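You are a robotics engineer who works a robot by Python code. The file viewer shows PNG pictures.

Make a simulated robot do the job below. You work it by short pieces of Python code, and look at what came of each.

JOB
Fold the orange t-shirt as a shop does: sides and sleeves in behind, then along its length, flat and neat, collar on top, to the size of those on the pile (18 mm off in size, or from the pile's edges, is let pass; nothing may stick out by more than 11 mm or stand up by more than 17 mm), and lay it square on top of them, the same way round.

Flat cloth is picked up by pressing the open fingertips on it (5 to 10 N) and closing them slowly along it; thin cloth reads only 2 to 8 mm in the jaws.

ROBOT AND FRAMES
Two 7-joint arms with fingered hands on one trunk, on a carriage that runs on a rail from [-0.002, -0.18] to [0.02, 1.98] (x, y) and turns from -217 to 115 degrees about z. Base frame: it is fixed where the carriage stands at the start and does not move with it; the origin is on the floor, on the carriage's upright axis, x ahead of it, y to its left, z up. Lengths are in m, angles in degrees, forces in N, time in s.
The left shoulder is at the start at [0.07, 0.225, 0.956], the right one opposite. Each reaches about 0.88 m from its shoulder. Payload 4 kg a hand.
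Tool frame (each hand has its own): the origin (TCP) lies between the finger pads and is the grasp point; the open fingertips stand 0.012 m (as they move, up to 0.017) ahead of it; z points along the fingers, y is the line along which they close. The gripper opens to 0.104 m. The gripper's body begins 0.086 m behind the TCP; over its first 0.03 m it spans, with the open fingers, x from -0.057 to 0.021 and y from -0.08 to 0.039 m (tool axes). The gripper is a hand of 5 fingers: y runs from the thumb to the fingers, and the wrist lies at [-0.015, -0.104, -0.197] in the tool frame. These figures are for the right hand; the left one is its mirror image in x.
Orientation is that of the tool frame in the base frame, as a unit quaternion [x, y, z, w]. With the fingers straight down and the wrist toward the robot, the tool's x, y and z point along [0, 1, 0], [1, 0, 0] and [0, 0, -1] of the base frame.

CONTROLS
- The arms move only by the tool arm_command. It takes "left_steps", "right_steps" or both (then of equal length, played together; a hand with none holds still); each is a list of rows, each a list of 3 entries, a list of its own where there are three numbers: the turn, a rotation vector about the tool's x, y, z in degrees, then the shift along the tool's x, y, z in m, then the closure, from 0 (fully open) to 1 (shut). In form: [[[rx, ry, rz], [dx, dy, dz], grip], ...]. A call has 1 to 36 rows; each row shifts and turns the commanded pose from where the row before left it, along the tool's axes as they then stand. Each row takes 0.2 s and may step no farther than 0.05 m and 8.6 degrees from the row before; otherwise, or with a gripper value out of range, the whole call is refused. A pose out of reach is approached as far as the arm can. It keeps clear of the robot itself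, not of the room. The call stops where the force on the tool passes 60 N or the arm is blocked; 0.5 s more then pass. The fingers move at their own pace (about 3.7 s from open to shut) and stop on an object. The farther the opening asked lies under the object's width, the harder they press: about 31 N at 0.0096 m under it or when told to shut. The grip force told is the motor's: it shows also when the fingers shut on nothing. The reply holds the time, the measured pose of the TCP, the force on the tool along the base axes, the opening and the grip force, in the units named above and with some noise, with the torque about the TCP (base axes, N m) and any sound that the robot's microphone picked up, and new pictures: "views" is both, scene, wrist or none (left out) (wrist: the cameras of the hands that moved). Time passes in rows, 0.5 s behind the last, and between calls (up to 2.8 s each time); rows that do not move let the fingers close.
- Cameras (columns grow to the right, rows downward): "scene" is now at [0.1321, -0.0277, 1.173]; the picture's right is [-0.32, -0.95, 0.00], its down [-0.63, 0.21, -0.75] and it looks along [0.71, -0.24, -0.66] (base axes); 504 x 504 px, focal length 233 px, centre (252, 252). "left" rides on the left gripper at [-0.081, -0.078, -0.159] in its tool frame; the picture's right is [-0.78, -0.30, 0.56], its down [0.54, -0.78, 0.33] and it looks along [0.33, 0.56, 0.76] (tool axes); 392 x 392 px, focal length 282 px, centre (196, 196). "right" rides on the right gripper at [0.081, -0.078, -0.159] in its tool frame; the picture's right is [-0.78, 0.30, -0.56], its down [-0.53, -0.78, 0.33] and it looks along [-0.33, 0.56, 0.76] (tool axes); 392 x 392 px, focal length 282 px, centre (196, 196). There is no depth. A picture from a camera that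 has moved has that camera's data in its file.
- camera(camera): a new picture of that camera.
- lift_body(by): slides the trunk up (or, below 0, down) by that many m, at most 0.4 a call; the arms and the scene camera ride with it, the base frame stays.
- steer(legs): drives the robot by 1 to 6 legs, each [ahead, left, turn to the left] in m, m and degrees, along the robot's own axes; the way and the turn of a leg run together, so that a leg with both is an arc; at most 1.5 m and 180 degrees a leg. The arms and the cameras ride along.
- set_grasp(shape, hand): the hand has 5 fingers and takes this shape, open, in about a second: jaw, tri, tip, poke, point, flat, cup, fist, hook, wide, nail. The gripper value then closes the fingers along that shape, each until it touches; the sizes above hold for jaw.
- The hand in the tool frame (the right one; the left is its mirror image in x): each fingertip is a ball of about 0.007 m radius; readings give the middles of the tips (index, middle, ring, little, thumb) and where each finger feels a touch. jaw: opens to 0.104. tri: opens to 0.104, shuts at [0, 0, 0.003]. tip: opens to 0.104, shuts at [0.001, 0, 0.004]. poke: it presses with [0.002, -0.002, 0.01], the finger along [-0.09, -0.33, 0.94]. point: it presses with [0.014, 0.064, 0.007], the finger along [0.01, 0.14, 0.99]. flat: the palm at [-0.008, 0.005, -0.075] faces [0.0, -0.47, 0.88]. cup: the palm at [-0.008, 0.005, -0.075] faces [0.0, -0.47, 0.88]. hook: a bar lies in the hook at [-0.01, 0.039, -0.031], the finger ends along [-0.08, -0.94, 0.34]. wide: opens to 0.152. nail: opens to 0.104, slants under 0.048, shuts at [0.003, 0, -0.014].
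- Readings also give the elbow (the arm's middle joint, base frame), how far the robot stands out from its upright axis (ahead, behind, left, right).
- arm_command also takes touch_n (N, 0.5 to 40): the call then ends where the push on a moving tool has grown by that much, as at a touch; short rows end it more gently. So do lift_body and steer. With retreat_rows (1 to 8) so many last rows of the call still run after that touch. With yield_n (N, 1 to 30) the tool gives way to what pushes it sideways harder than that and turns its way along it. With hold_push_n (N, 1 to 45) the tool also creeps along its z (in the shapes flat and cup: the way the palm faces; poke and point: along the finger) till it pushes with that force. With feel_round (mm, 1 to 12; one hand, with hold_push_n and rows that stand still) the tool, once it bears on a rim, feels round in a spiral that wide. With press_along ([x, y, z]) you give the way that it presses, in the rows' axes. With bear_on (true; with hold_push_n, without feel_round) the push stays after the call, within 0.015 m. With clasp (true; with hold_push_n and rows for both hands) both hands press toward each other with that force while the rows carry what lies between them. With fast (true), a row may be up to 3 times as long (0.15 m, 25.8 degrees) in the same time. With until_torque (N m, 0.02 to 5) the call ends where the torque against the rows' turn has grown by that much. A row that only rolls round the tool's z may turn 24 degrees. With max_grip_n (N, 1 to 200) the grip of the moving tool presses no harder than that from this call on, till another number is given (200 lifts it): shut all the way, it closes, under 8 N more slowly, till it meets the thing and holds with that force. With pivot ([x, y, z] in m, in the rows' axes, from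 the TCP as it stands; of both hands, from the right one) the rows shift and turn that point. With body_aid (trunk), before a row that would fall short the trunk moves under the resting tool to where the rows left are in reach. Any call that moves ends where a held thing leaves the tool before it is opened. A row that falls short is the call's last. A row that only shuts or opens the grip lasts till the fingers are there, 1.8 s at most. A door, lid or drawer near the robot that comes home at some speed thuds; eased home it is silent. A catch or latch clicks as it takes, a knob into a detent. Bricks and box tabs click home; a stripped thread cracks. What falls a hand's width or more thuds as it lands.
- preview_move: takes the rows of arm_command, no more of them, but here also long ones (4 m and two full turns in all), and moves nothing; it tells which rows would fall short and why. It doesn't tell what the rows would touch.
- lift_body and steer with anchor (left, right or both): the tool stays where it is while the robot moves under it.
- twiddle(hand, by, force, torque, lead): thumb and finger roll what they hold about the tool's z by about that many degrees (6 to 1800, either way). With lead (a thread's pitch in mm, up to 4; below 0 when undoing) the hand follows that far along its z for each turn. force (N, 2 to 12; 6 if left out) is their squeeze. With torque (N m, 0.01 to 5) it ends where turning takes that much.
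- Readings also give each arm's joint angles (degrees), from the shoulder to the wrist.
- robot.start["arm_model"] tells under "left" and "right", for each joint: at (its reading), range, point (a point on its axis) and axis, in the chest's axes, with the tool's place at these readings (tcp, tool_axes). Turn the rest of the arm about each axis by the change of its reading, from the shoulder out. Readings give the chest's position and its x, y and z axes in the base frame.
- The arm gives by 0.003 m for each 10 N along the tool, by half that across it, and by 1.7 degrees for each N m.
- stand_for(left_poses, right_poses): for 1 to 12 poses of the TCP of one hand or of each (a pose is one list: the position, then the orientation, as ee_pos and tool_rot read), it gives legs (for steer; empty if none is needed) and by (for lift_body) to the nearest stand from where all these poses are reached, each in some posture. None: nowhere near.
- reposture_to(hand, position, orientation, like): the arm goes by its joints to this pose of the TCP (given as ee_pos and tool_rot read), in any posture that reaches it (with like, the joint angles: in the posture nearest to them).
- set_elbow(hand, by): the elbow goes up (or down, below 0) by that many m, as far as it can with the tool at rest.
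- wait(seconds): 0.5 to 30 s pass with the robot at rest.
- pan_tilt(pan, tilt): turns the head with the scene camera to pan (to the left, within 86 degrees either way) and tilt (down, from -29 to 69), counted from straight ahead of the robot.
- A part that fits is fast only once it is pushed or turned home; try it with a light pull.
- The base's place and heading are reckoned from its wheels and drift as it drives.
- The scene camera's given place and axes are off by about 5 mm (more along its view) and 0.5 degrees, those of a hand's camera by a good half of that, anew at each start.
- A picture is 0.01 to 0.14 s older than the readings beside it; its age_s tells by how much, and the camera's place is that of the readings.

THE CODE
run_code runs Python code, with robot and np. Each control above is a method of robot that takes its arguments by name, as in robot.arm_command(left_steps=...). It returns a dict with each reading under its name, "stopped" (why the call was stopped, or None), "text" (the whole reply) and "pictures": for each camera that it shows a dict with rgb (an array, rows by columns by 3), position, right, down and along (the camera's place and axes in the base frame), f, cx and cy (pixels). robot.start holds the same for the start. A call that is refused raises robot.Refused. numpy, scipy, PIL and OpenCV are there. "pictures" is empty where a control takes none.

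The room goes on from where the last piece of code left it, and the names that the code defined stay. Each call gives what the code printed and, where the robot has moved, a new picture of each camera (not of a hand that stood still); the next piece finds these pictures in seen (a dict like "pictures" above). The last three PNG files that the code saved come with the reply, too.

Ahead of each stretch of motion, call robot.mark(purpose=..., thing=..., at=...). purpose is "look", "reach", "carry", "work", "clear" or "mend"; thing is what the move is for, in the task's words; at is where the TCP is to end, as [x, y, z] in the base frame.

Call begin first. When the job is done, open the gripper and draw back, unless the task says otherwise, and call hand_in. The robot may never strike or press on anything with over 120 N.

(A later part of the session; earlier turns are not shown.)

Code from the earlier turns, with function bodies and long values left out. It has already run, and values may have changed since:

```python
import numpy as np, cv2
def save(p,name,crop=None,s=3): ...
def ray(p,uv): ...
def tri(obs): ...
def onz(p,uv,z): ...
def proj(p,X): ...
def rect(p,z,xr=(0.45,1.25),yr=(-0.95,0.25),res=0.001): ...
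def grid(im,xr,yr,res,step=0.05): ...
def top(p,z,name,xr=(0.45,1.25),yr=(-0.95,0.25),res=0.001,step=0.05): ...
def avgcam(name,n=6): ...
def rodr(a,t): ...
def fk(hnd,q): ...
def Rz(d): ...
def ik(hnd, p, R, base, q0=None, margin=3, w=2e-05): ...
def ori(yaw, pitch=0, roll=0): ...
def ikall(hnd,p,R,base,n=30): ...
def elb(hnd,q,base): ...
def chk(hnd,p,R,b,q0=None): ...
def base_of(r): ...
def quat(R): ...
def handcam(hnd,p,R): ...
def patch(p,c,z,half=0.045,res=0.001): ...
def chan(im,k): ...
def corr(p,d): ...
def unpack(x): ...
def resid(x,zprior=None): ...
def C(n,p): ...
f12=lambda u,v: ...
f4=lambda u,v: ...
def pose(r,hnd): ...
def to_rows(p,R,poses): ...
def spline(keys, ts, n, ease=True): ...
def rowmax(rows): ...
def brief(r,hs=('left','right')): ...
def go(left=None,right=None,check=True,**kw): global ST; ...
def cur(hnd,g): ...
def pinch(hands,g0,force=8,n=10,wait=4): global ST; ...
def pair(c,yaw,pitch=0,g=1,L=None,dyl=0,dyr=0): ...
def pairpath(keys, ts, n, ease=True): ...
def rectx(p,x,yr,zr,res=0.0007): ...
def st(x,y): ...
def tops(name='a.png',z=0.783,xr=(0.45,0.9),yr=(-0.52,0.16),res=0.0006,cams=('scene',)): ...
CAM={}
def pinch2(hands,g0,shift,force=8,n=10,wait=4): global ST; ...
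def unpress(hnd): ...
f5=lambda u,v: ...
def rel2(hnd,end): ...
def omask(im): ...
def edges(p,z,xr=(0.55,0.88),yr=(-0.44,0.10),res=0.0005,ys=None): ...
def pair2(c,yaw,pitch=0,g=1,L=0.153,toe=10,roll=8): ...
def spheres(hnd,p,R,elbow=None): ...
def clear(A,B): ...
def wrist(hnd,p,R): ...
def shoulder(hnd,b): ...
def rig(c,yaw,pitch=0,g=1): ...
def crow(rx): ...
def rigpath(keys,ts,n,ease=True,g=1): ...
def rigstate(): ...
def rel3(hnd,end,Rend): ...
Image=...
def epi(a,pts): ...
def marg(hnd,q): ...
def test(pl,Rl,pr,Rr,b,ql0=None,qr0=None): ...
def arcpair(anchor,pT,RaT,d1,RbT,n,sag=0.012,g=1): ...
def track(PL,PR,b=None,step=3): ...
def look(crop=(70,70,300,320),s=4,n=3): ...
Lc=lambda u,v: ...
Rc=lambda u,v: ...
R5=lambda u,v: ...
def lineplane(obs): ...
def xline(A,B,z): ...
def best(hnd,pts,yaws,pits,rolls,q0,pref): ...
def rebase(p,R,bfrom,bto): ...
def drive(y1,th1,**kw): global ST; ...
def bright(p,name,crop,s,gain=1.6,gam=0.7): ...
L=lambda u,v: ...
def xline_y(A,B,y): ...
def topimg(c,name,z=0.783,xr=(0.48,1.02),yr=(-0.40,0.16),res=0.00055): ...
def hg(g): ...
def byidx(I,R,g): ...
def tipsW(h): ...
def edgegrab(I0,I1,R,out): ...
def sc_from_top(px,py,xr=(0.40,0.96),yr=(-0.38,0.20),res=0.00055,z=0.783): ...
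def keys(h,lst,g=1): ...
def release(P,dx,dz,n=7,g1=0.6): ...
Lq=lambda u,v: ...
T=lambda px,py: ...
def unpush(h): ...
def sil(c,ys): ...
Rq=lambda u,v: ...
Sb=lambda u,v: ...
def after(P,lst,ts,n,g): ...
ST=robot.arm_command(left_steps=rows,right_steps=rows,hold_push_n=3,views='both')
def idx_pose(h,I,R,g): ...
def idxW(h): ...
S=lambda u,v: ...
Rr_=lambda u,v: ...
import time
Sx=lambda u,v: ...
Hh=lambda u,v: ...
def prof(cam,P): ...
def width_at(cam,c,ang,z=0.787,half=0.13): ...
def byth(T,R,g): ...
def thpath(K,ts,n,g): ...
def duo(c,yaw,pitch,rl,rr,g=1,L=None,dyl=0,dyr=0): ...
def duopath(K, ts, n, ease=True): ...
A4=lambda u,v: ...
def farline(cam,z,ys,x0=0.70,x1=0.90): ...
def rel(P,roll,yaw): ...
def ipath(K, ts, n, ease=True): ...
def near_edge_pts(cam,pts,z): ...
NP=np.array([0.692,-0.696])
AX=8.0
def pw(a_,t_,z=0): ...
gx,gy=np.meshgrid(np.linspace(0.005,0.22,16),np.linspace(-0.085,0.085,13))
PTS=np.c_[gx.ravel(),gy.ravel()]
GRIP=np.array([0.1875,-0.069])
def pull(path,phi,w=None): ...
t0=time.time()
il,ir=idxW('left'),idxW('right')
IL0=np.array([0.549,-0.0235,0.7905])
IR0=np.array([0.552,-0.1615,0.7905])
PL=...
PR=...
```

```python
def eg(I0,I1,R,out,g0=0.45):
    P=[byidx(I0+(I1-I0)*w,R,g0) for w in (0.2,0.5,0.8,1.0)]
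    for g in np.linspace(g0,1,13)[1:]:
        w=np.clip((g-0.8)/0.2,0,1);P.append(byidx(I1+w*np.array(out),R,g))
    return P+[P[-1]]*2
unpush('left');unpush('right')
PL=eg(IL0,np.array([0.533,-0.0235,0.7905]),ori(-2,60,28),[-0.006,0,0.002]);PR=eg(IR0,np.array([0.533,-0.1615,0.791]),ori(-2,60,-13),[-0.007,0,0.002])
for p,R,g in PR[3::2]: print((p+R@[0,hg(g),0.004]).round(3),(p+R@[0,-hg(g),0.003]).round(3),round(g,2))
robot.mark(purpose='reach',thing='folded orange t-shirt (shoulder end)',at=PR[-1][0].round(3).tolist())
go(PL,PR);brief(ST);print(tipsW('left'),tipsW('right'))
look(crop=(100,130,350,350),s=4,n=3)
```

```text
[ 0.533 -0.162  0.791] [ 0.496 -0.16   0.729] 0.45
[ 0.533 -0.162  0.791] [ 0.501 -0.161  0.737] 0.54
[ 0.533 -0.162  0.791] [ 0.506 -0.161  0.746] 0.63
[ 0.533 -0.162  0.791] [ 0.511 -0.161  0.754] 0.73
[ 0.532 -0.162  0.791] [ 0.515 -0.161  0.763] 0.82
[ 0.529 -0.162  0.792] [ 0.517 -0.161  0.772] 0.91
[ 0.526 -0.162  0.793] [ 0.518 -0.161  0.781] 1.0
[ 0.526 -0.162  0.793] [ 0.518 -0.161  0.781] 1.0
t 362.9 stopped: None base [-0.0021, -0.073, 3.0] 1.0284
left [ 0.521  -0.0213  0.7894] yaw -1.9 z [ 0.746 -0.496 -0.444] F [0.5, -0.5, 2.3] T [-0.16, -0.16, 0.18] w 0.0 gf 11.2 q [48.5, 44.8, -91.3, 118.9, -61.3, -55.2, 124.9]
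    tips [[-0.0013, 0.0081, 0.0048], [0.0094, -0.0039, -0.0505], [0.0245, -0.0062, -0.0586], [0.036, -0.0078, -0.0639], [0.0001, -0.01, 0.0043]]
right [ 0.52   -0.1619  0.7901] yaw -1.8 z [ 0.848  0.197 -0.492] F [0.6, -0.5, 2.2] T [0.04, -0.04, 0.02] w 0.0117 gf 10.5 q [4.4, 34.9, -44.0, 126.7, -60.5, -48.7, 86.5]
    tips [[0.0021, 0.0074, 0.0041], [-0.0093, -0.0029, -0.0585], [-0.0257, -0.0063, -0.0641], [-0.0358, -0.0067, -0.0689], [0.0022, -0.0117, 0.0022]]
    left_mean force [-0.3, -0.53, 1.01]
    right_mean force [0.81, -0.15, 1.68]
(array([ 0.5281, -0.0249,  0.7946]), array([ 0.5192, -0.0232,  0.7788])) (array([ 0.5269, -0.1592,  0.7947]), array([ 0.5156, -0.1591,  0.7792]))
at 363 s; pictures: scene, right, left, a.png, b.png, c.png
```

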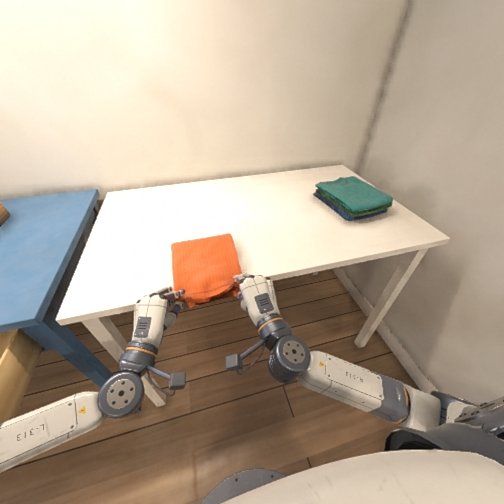

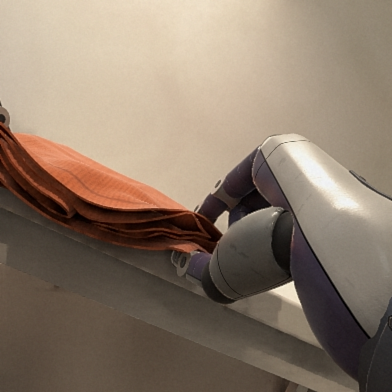

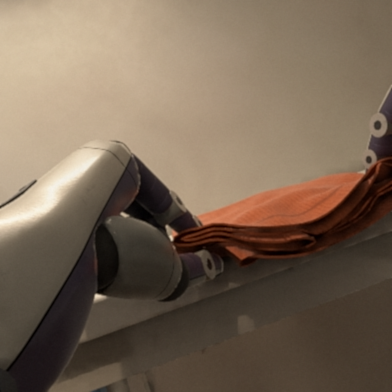

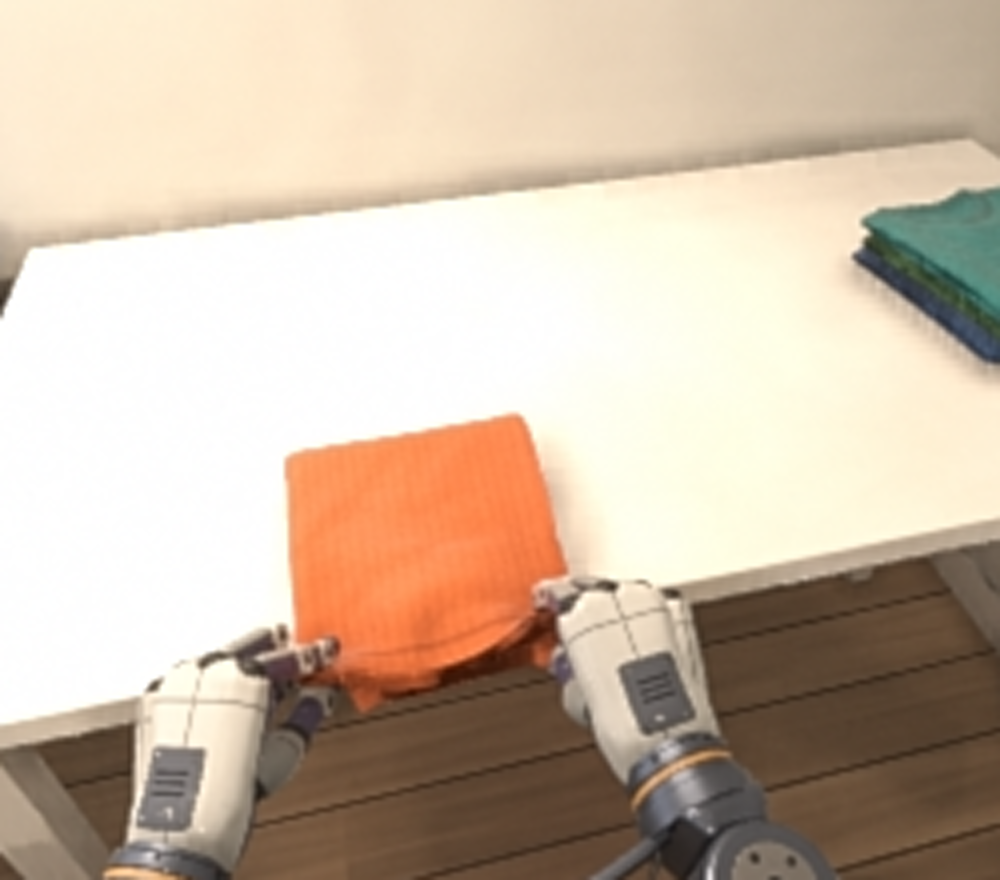

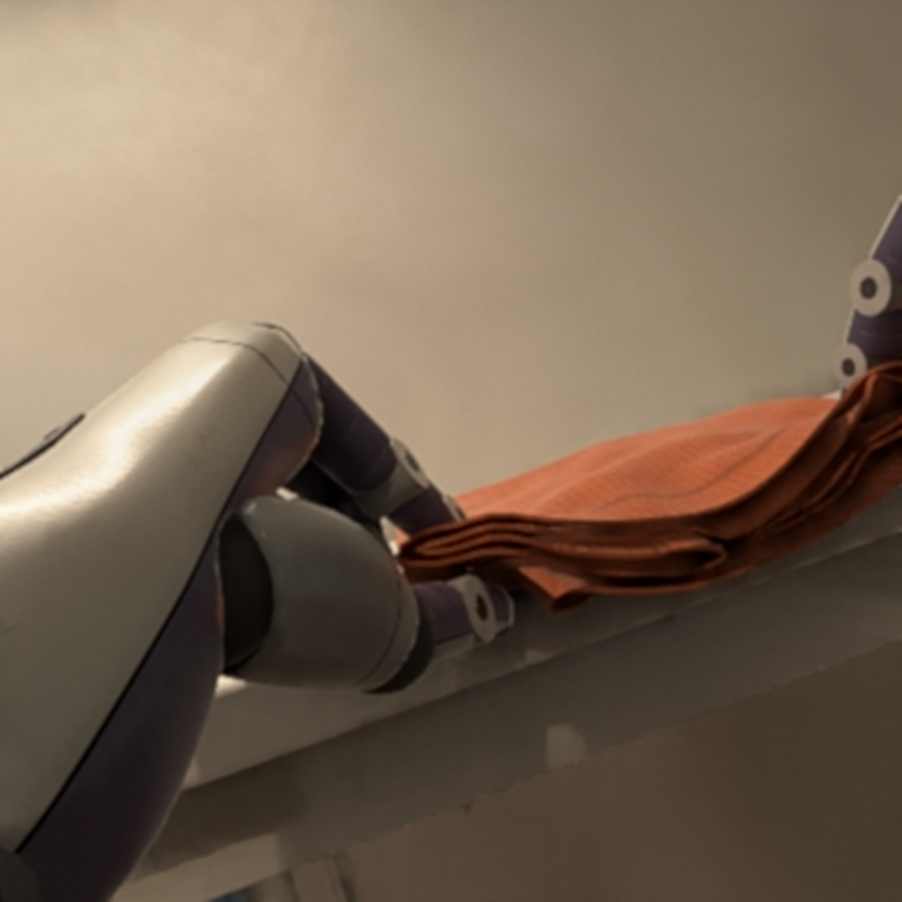

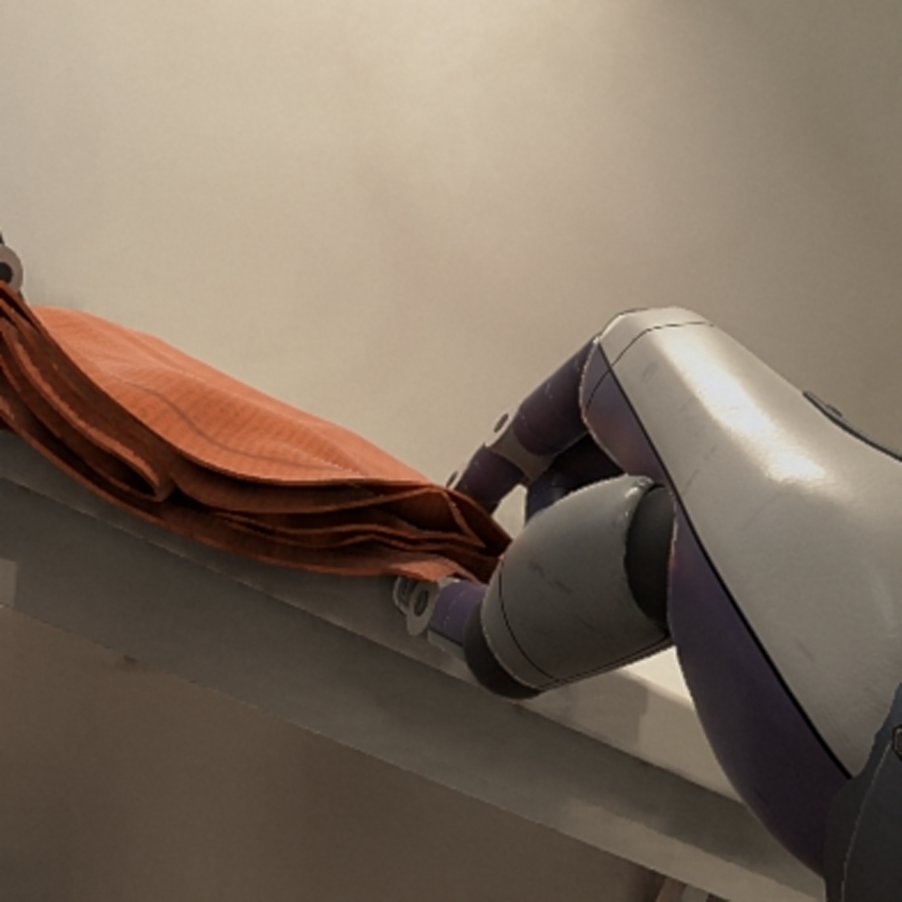

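```python
pl,_=pose(ST,'left');pr,_=pose(ST,'right');c0=(pl+pr)/2;d=pl-pr;yw=np.degrees(np.arctan2(-d[0],d[1]));print(c0,yw,np.linalg.norm(d))
K=[[*c0,yw,60,28,-13,-1.9-yw,-1.8-yw,0.1406],[0.527,c0[1],0.828,0,57,28,-13,-2,-2,0.1406],[0.575,-0.094,0.915,2,48,29,-12,-3,-3,0.1406],[0.645,-0.097,0.985,7,40,29,-12,-5,-5,0.1406],[0.672,-0.10,1.012,10,38,29,-12,-6,-6,0.1406]]
PL,PR=duopath(K,[0,0.2,0.52,0.85,1],20)
print(rowmax(to_rows(*pose(ST,'left'),PL)),rowmax(to_rows(*pose(ST,'right'),PR)));track(PL,PR,step=4)
for th in (-17,-19,-21):
  for cz in (1.029,0.98):
    for da,dt,ph in [(0.08,0.055,-6),(0.078,0.06,-4)]:
        pr=pw(0.1875-da,-0.069+dt,0.864);n_=Rz(AX+ph)@[0,1,0];pl=pr+0.14*n_;b=(-0.18,th,cz);o=[]
        for dy,rl,rr,pt in [(-12,32,-8,45),(-18,28,-12,45),(-18,28,-12,50)]:
            ql,el,qr,er,c,zm=test(pl,ori(AX+ph+dy,pt,rl),pr,ori(AX+ph+dy,pt,rr),b);o.append((round(el*1000),round(er*1000),int(ql[3]),int(qr[3]),float(round(c,3))))
        print(th,cz,da,dt,ph,o)
```

```text
[ 0.5205  -0.0916   0.78975] -0.40750222918316353 0.1406052986199311
(np.float64(1.9), np.float64(0.0208)) (np.float64(1.9), np.float64(0.0213))
3 [ 52.  46. -90. 123. -53. -55. 120.] 0.0 [  8.  36. -44. 131. -51. -53.  79.] 0.0 0.039 0.698
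7 [ 64.  46. -88. 127. -30. -54. 113.] 0.0 [ 22.  36. -43. 135. -27. -64.  66.] 0.0 0.039 0.721
11 [ 79.  44. -86. 122.  -4. -52. 106.] 0.0 [ 40.  34. -38. 129.  -2. -72.  57.] 0.0 0.039 0.766
15 [ 88.  39. -85. 113.  14. -51. 100.] 0.0 [ 53.  32. -36. 117.  15. -73.  50.] 0.0 0.04 0.81
19 [ 93.  36. -85. 107.  22. -52.  97.] 0.0 [ 59.  30. -35. 109.  22. -71.  45.] 0.0 0.04 0.836
-17 1.029 0.08 0.055 -6 [(5, 0, 7, 18, 0.039), (5, 0, 7, 24, 0.04), (6, 0, 9, 25, 0.04)]
-17 1.029 0.078 0.06 -4 [(0, 0, 14, 13, 0.039), (0, 0, 14, 21, 0.04), (0, 0, 12, 22, 0.04)]
-17 0.98 0.08 0.055 -6 [(0, 0, 17, 26, 0.039), (0, 0, 15, 30, 0.04), (0, 0, 17, 32, 0.04)]
-17 0.98 0.078 0.06 -4 [(0, 0, 25, 23, 0.039), (0, 0, 25, 28, 0.04), (0, 0, 25, 30, 0.04)]
-19 1.029 0.08 0.055 -6 [(0, 4, 18, 7, 0.039), (0, 0, 17, 10, 0.04), (0, 0, 16, 13, 0.04)]
-19 1.029 0.078 0.06 -4 [(0, 6, 26, 7, 0.039), (0, 2, 26, 7, 0.04), (0, 1, 25, 8, 0.04)]
-19 0.98 0.08 0.055 -6 [(0, 0, 27, 15, 0.039), (0, 0, 26, 22, 0.04), (0, 0, 27, 25, 0.04)]
-19 0.98 0.078 0.06 -4 [(0, 1, 33, 8, 0.039), (0, 0, 32, 19, 0.04), (0, 0, 33, 22, 0.04)]
-21 1.029 0.08 0.055 -6 [(0, 10, 28, 7, 0.039), (0, 7, 27, 7, 0.04), (0, 6, 27, 7, 0.04)]
-21 1.029 0.078 0.06 -4 [(0, 12, 33, 7, 0.039), (0, 9, 33, 7, 0.04), (0, 8, 32, 7, 0.04)]
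-21 0.98 0.08 0.055 -6 [(0, 5, 34, 7, 0.039), (0, 2, 33, 8, 0.04), (0, 0, 34, 13, 0.04)]
-21 0.98 0.078 0.06 -4 [(0, 7, 38, 7, 0.039), (0, 3, 38, 7, 0.04), (0, 1, 38, 8, 0.04)]
at 363 s; pictures: none, as the robot has not moved
```

```python
robot.mark(purpose='carry',thing='folded orange t-shirt',at=[0.80,-0.695,0.865])
go(PL,PR);brief(ST);KLAST=K[-1]
look(crop=(100,100,350,320),s=4,n=3)
```

```text
t 367.7 stopped: None base [-0.0021, -0.073, 3.0] 1.0292
left [ 0.6606 -0.0322  1.0108] yaw 4.0 z [ 0.575 -0.442 -0.689] F [-0.2, -0.7, -0.9] T [-0.07, -0.09, 0.14] w 0.0 gf 10.9 q [91.8, 35.8, -84.0, 107.2, 21.8, -52.3, 96.1]
    tips [[-0.001, 0.0068, 0.0052], [0.0087, -0.0025, -0.0583], [0.0257, -0.0036, -0.0648], [0.0367, -0.0051, -0.0712], [0.0001, -0.01, 0.0043]]
right [ 0.6843 -0.1704  1.012 ] yaw 3.4 z [ 0.588  0.25  -0.769] F [0.1, 0.0, -0.2] T [-0.01, 0.02, 0.03] w 0.0102 gf 11.5 q [58.6, 29.6, -34.4, 108.6, 21.7, -70.9, 44.8]
    tips [[0.0016, 0.0072, 0.0027], [-0.0077, -0.0011, -0.0594], [-0.0255, -0.004, -0.0644], [-0.0373, -0.0055, -0.0705], [0.0022, -0.0117, 0.0022]]
at 368 s; pictures: scene, right, left, a.png, b.png, c.png
```

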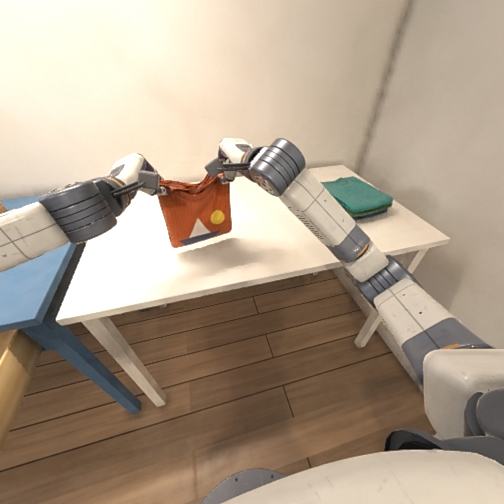

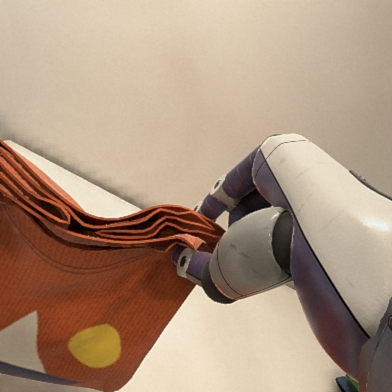

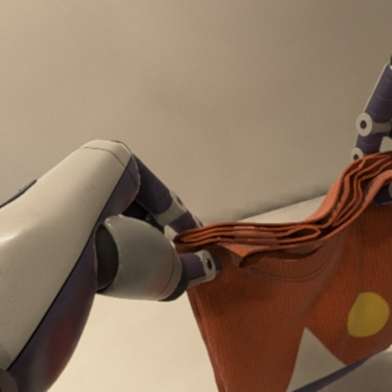

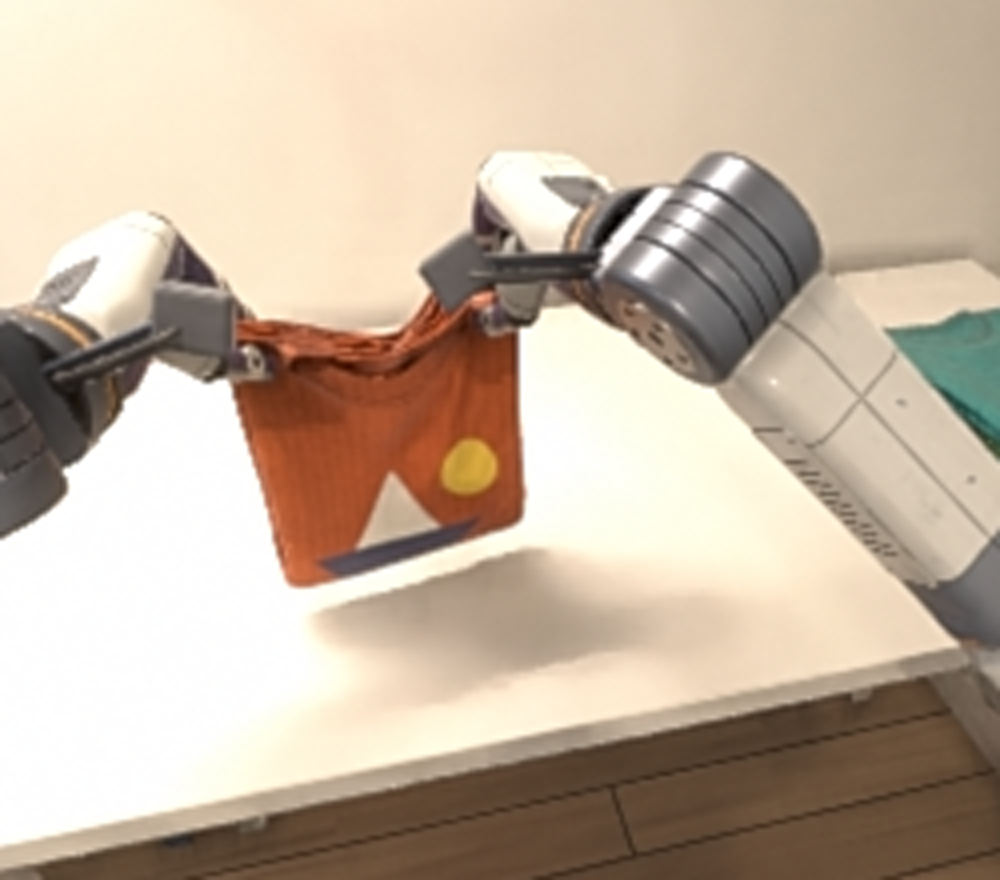

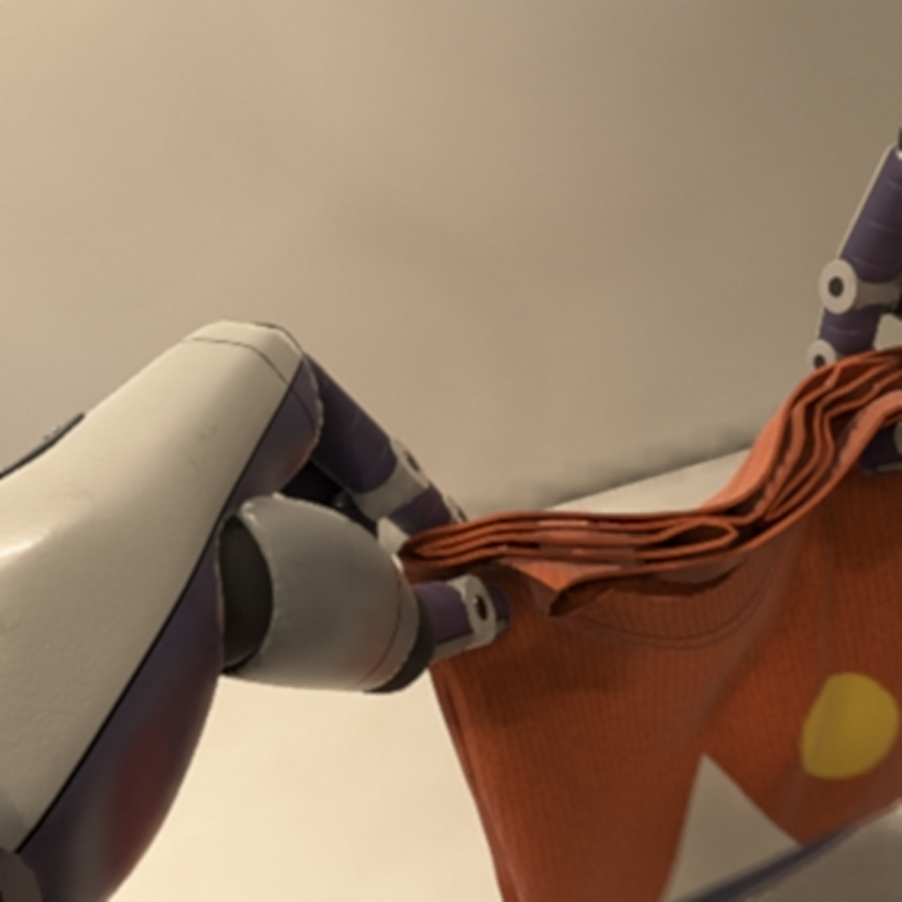

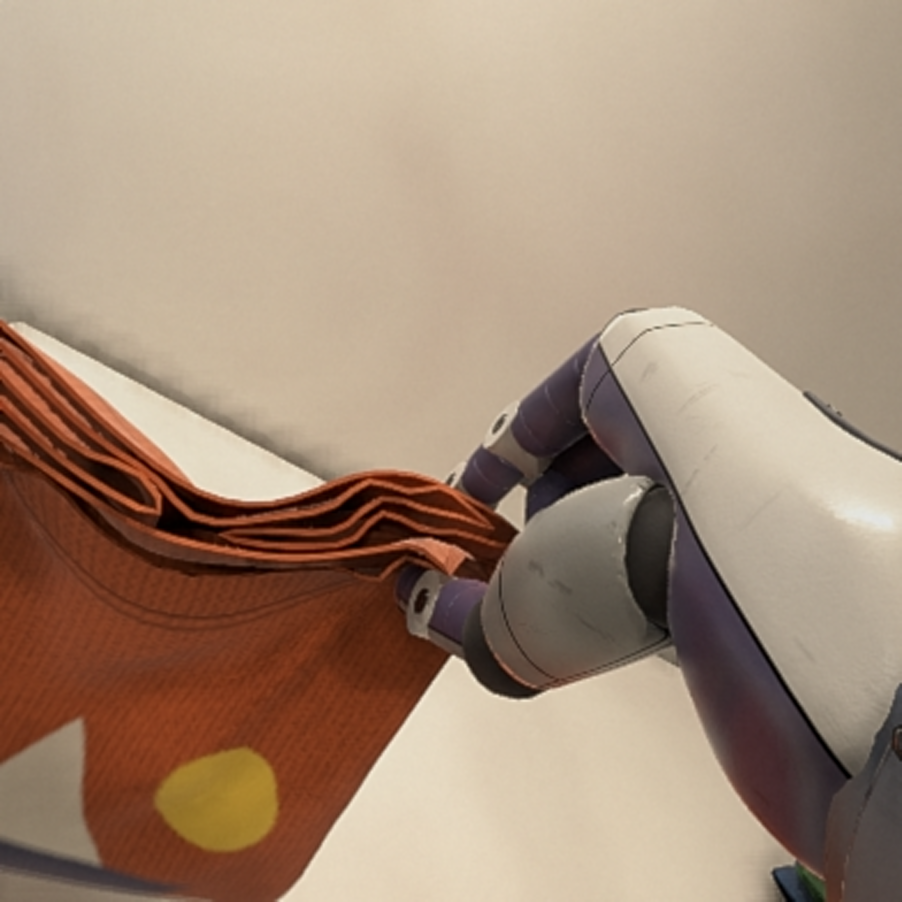

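```python
bA=base_of(ST)
drive(-0.18,-18.3);brief(ST)
CAM['scene']=C('scene',avgcam('scene',6));save(CAM['scene'],'a.png',crop=(130,110,380,330),s=4)
topimg('scene','b.png',z=0.832,xr=(0.60,1.0),yr=(-0.88,-0.48),res=0.00042)
```

```text
t 371.9 stopped: None base [0.0016, -0.1745, -17.7] 1.0292
left [ 0.6318 -0.371   1.0108] yaw -16.6 z [ 0.383 -0.615 -0.689] F [-0.5, -0.2, -0.8] T [-0.1, -0.04, 0.11] w 0.0 gf 11.1 q [91.8, 35.8, -84.0, 107.3, 21.7, -52.3, 96.2]
    tips [[-0.001, 0.0068, 0.0052], [0.0087, -0.0025, -0.0583], [0.0257, -0.0036, -0.0648], [0.0367, -0.0051, -0.0712], [-0.0009, -0.0113, 0.004]]
right [ 0.6055 -0.5086  1.012 ] yaw -17.1 z [ 0.639  0.029 -0.769] F [0.2, 0.0, -0.2] T [0.0, 0.04, 0.04] w 0.0099 gf 11.0 q [58.5, 29.7, -34.4, 108.7, 21.6, -70.8, 44.8]
    tips [[0.0016, 0.0072, 0.0027], [-0.0077, -0.0011, -0.0594], [-0.0255, -0.004, -0.0644], [-0.0373, -0.0055, -0.0705], [0.0022, -0.0117, 0.0022]]
at 372 s; pictures: scene, right, left, a.png, b.png
```

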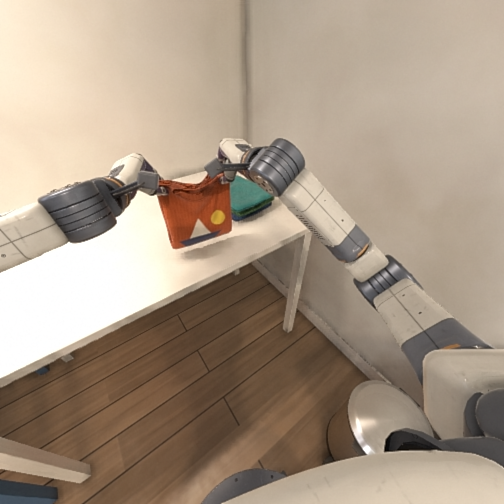

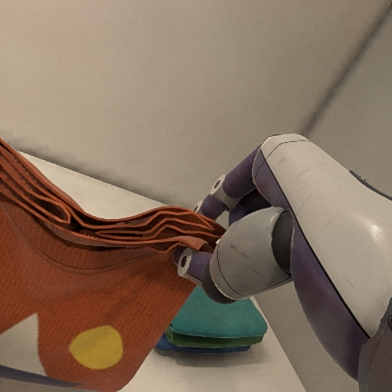

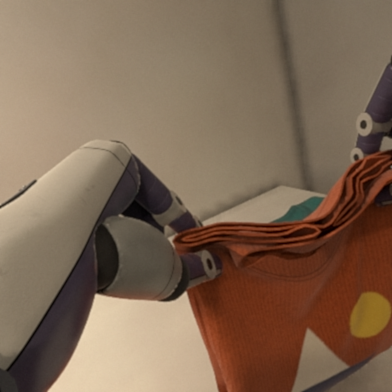

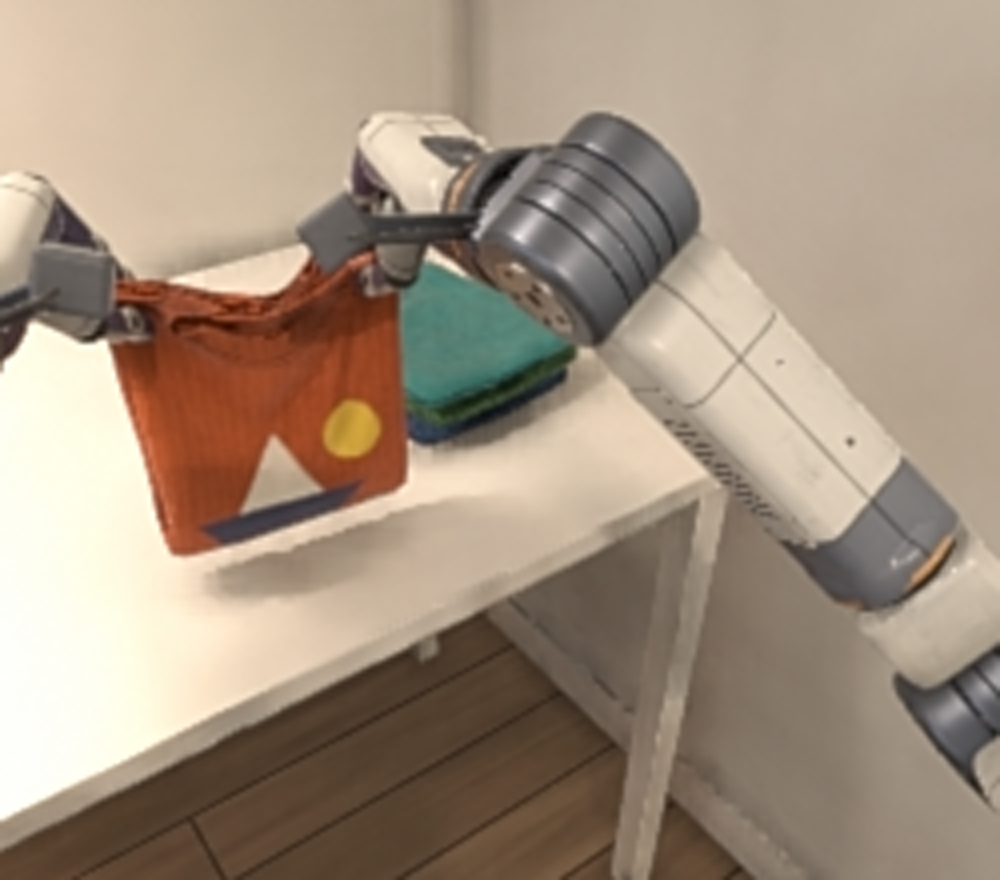

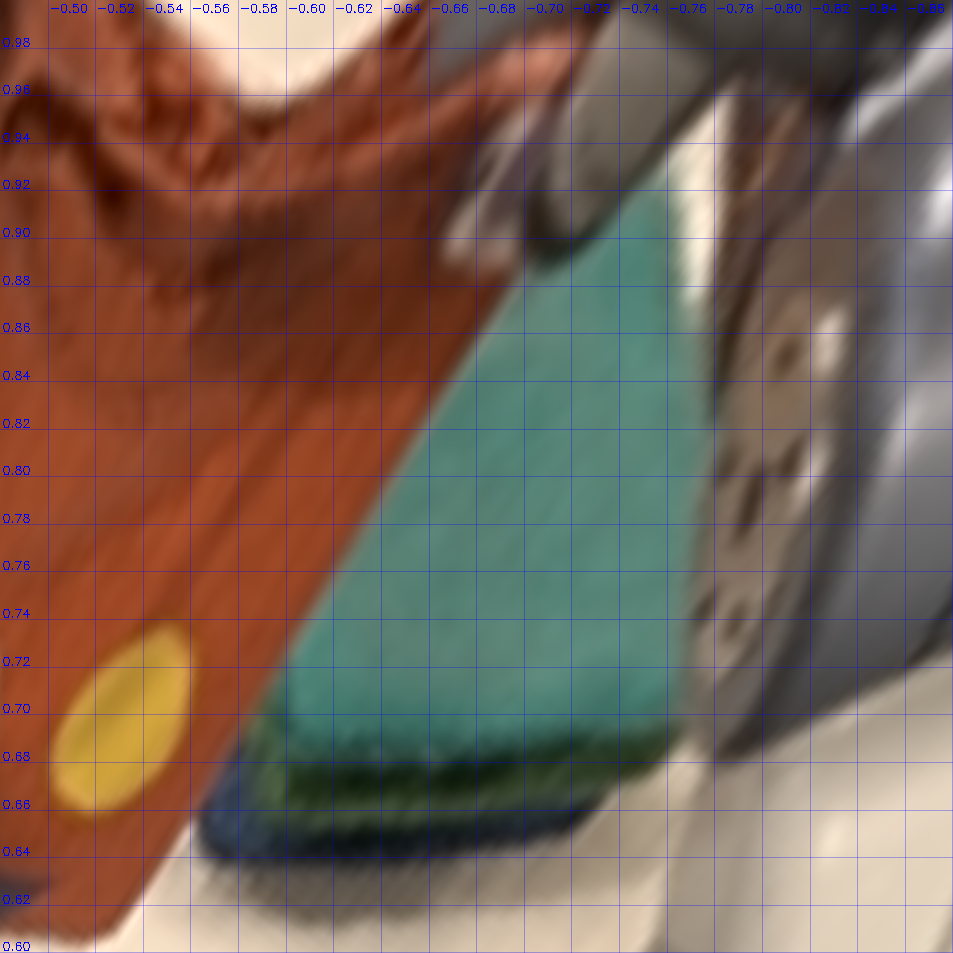

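```python
CAM['right']=C('right',avgcam('right',6));CAM['left']=C('left',avgcam('left',4))
def overlay(c,name,crop,s,polys,gain=1.2,gam=0.8):
    p=CAM[c];im=p['rgb'][crop[1]:crop[3],crop[0]:crop[2]].astype(np.float32)/255;im=(np.clip(im*gain,0,1)**gam*255).astype(np.uint8)
    im=np.ascontiguousarray(cv2.resize(im,None,fx=s,fy=s,interpolation=cv2.INTER_CUBIC))
    for P,col in polys:
        uv=np.array([(proj(p,X)-crop[:2])*s for X in P]).round().astype(np.int32);cv2.polylines(im,[uv],True,col,1,cv2.LINE_AA)
    Image.fromarray(im).save(name)
def pile_poly(z=0.828): return [pw(0,0.097,z),pw(0.218,0.097,z),pw(0.243,0.055,z),pw(0.228,0,z),pw(0.243,-0.055,z),pw(0.218,-0.097,z),pw(0,-0.097,z)]
overlay('right','a.png',(130,250,310,380),6,[(pile_poly(),(255,0,0))])
overlay('scene','b.png',(205,160,305,240),10,[(pile_poly(),(255,0,0))])
print(CAM['right']['position'],CAM['scene']['position'])
A4=lambda u,v:(130+(u+.5)/4-.5,110+(v+.5)/4-.5)
print([onz(CAM['scene'],A4(*p),0.815).round(3) for p in [(175,555),(405,480)]])
```

```text
[ 0.45495739 -0.41559842  1.09596743] [ 0.11230817 -0.24101112  1.25305786]
[array([ 0.656, -0.359,  0.815]), array([ 0.633, -0.54 ,  0.815])]
at 372 s; pictures: a.png, b.png
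```

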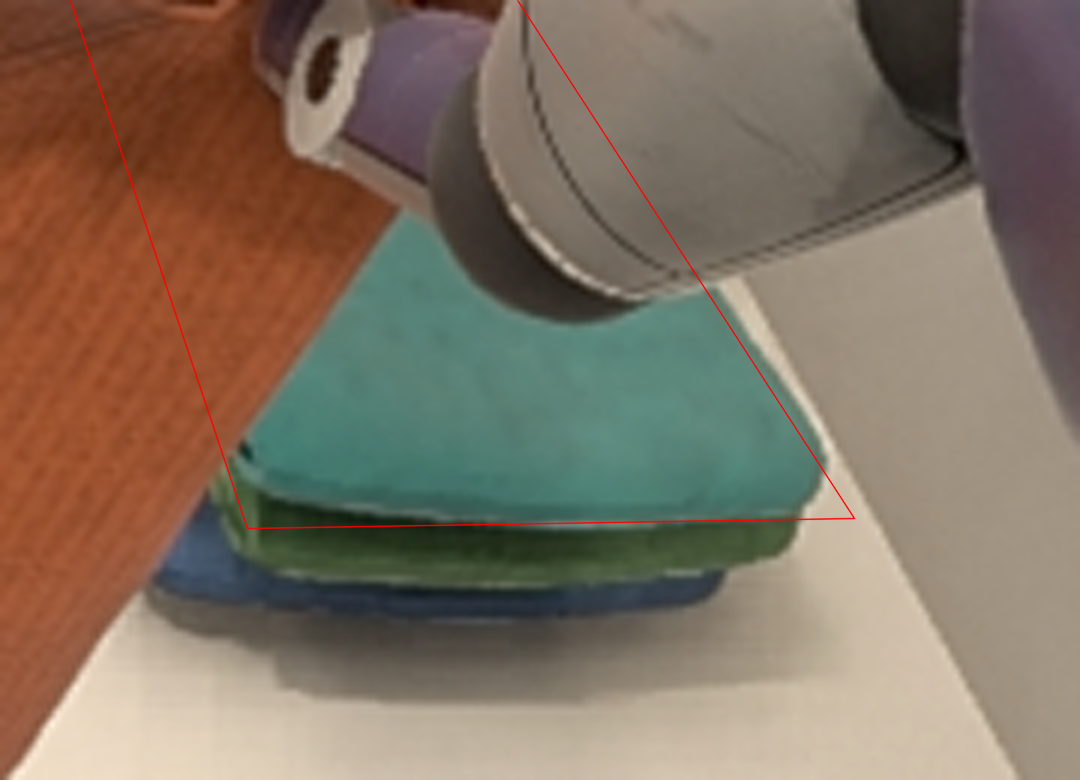

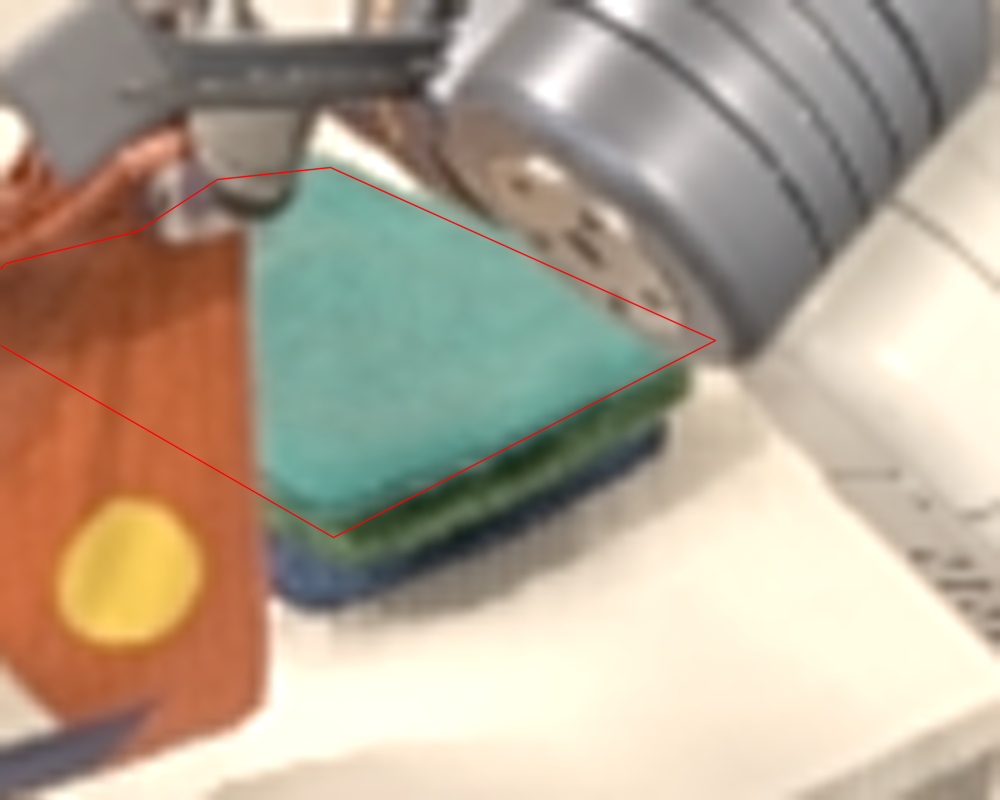

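```python
pl,Rl=pose(ST,'left');pr,Rr=pose(ST,'right');c0=(pl+pr)/2;d=pl-pr;yw=np.degrees(np.arctan2(-d[0],d[1]));print(c0,yw,np.linalg.norm(d))
b=(-0.1745,-17.7,0.999)
for da,dt,ph in [(0.08,0.055,-6),(0.078,0.056,-5),(0.076,0.058,-4),(0.075,0.054,-5)]:
    pr=pw(0.1875-da,-0.069+dt,0.866);n_=Rz(AX+ph)@[0,1,0];pl=pr+0.14*n_;o=[]
    for dy,rl,rr,pt in [(-12,30,-8,46),(-16,27,-9,48),(-16,27,-5,48)]:
        ql,el,qr,er,c,zm=test(pl,ori(AX+ph+dy,pt,rl),pr,ori(AX+ph+dy,pt,rr),b);o.append((round(el*1000),round(er*1000),int(ql[3]),int(qr[3]),float(round(c,3))))
    print(da,dt,ph,((pl+pr)/2).round(4),o, np.degrees(pull(np.linspace(GRIP+[-da,dt],GRIP,40),np.radians(ph))).round(1))
```

```text
[ 0.61865 -0.4398   1.0114 ] -10.82064819695655 0.14009600279808135
0.08 0.055 -6 [ 0.798  -0.6249  0.866 ] [(0, 0, 10, 18, 0.033), (0, 0, 11, 26, 0.029), (0, 0, 11, 30, 0.021)] 2.0
0.078 0.056 -5 [ 0.7986 -0.6237  0.866 ] [(0, 0, 14, 11, 0.033), (0, 0, 14, 23, 0.029), (0, 0, 14, 28, 0.021)] 1.8
0.076 0.058 -4 [ 0.7991 -0.6215  0.866 ] [(0, 2, 17, 7, 0.033), (0, 0, 18, 20, 0.029), (0, 0, 18, 26, 0.021)] 1.4
0.075 0.054 -5 [ 0.8018 -0.6253  0.866 ] [(2, 3, 7, 7, 0.033), (2, 0, 7, 17, 0.029), (2, 0, 7, 24, 0.021)] 1.6
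at 372 s; pictures: none, as the robot has not moved
```

```python
robot.mark(purpose='carry',thing='folded orange t-shirt',at=[0.802,-0.694,0.868])
ST=robot.lift_body(by=-0.03)
pl,Rl=pose(ST,'left');pr,Rr=pose(ST,'right');c0=(pl+pr)/2;d=pl-pr;yw=np.degrees(np.arctan2(-d[0],d[1]));print(c0,yw,base_of(ST))
K=[[*c0,yw,38,29,-12,-6,-6,0.140],[0.622,-0.55,0.992,-3,38,28,-11,-10,-10,0.140],[0.645,-0.621,0.988,2,39,28,-10,-13,-13,0.140],[0.70,-0.628,0.973,3,41,27,-9,-14,-14,0.140],[0.752,-0.626,0.946,3,44,27,-8,-15,-15,0.140],[0.785,-0.6245,0.906,3,46,27,-8,-16,-16,0.140],[0.7985,-0.6237,0.870,3,47,27,-8,-16,-16,0.140]]
PL,PR=duopath(K,[0,0.22,0.40,0.56,0.72,0.87,1],30)
print(rowmax(to_rows(*pose(ST,'left'),PL)),rowmax(to_rows(*pose(ST,'right'),PR)));track(PL,PR,step=4)
print(robot.preview_move(left_steps=to_rows(*pose(ST,'left'),PL),right_steps=to_rows(*pose(ST,'right'),PR))['text'])
```

```text
[ 0.61855 -0.4405   0.9819 ] -10.900970244364059 (-0.1746, -17.7, 0.9991)
(np.float64(0.9), np.float64(0.0192)) (np.float64(1.0), np.float64(0.0199))
3 [ 93.  26. -84. 101.  21. -57.  98.] 0.0 [ 59.  35. -31. 104.  30. -65.  38.] 0.0 0.037 0.814
7 [ 94.  15. -85.  91.  20. -61.  99.] 0.0 [ 60.  39. -29.  96.  41. -58.  27.] 0.0 0.034 0.826
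11 [ 94.   3. -86.  75.  17. -59.  99.] 0.0 [ 63.  39. -27.  81.  52. -50.  12.] 0.0 0.033 0.84
15 [ 92.  -1. -87.  62.  15. -49.  98.] 0.0 [ 67.  32. -30.  67.  52. -42.   4.] 0.0 0.028 0.849
19 [ 89.  -4. -88.  48.   9. -36. 100.] 0.0 [ 70.  25. -32.  52.  51. -32.  -2.] 0.0 0.026 0.856
23 [ 85.  -8. -88.  34.  -2. -25. 107.] 0.0 [ 72.  19. -33.  39.  58. -22. -14.] 0.0 0.027 0.861
27 [ 82. -13. -88.  21. -15. -18. 118.] 0.0 [ 72.  14. -28.  28.  72. -17. -36.] 0.0 0.027 0.848
29 [ 81. -15. -88.  16. -22. -15. 125.] 0.0 [ 72.  13. -25.  25.  78. -17. -45.] 0.0 0.027 0.837
every row is in reach
left fingertips at the last pose, as now bent (base frame): [[0.801, -0.559, 0.872], [0.767, -0.512, 0.901], [0.77, -0.495, 0.898], [0.773, -0.482, 0.897], [0.789, -0.555, 0.859]]
right fingertips at the last pose, as now bent (base frame): [[0.809, -0.692, 0.873], [0.756, -0.7, 0.907], [0.749, -0.716, 0.908], [0.741, -0.727, 0.91], [0.796, -0.69, 0.86]]
at 373 s; pictures: scene, right, left
```

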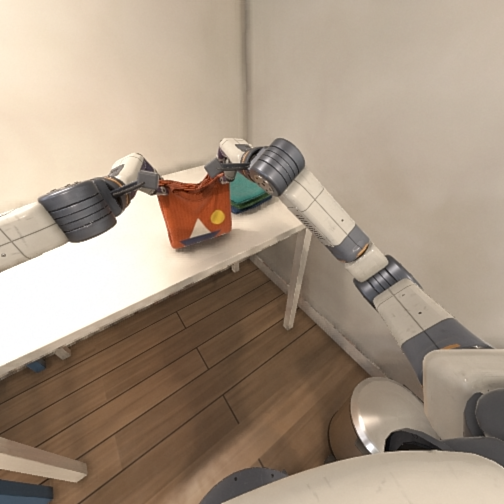

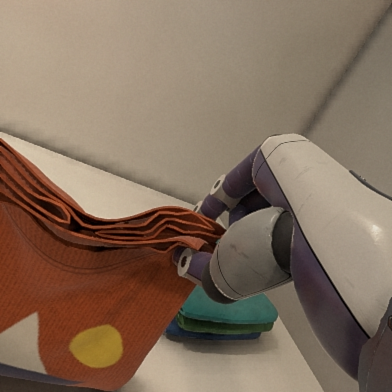

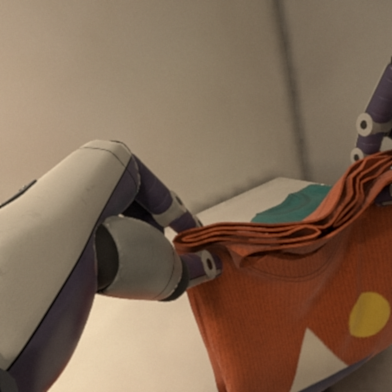

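```python
go(PL,PR);brief(ST);KLAST=K[-1]
look(crop=(150,130,330,290),s=5.5,n=4)
```

```text
t 379.9 stopped: None base [0.0016, -0.1746, -17.7] 0.9992
left [ 0.7941 -0.5536  0.8696] yaw -12.8 z [ 0.533 -0.59  -0.607] F [-0.4, -0.6, -0.1] T [-0.11, -0.03, 0.14] w 0.0 gf 11.1 q [80.3, -14.4, -83.2, 17.3, -24.7, -15.7, 122.4]
    tips [[-0.001, 0.0068, 0.0052], [0.0087, -0.0025, -0.0583], [0.0257, -0.0036, -0.0648], [0.0367, -0.0051, -0.0712], [-0.0007, -0.0099, 0.0038]]
right [ 0.802  -0.6937  0.8706] yaw -13.3 z [ 0.737 -0.028 -0.676] F [0.1, -0.1, 2.2] T [0.02, 0.05, 0.04] w 0.0102 gf 10.9 q [73.2, 12.8, -28.0, 23.9, 80.6, -15.5, -44.6]
    tips [[0.0028, 0.0084, 0.0038], [-0.0077, -0.0011, -0.0594], [-0.0255, -0.004, -0.0644], [-0.0373, -0.0055, -0.0705], [0.0009, -0.0113, 0.0011]]
at 381 s; pictures: scene, right, left, a.png, b.png, c.png
```

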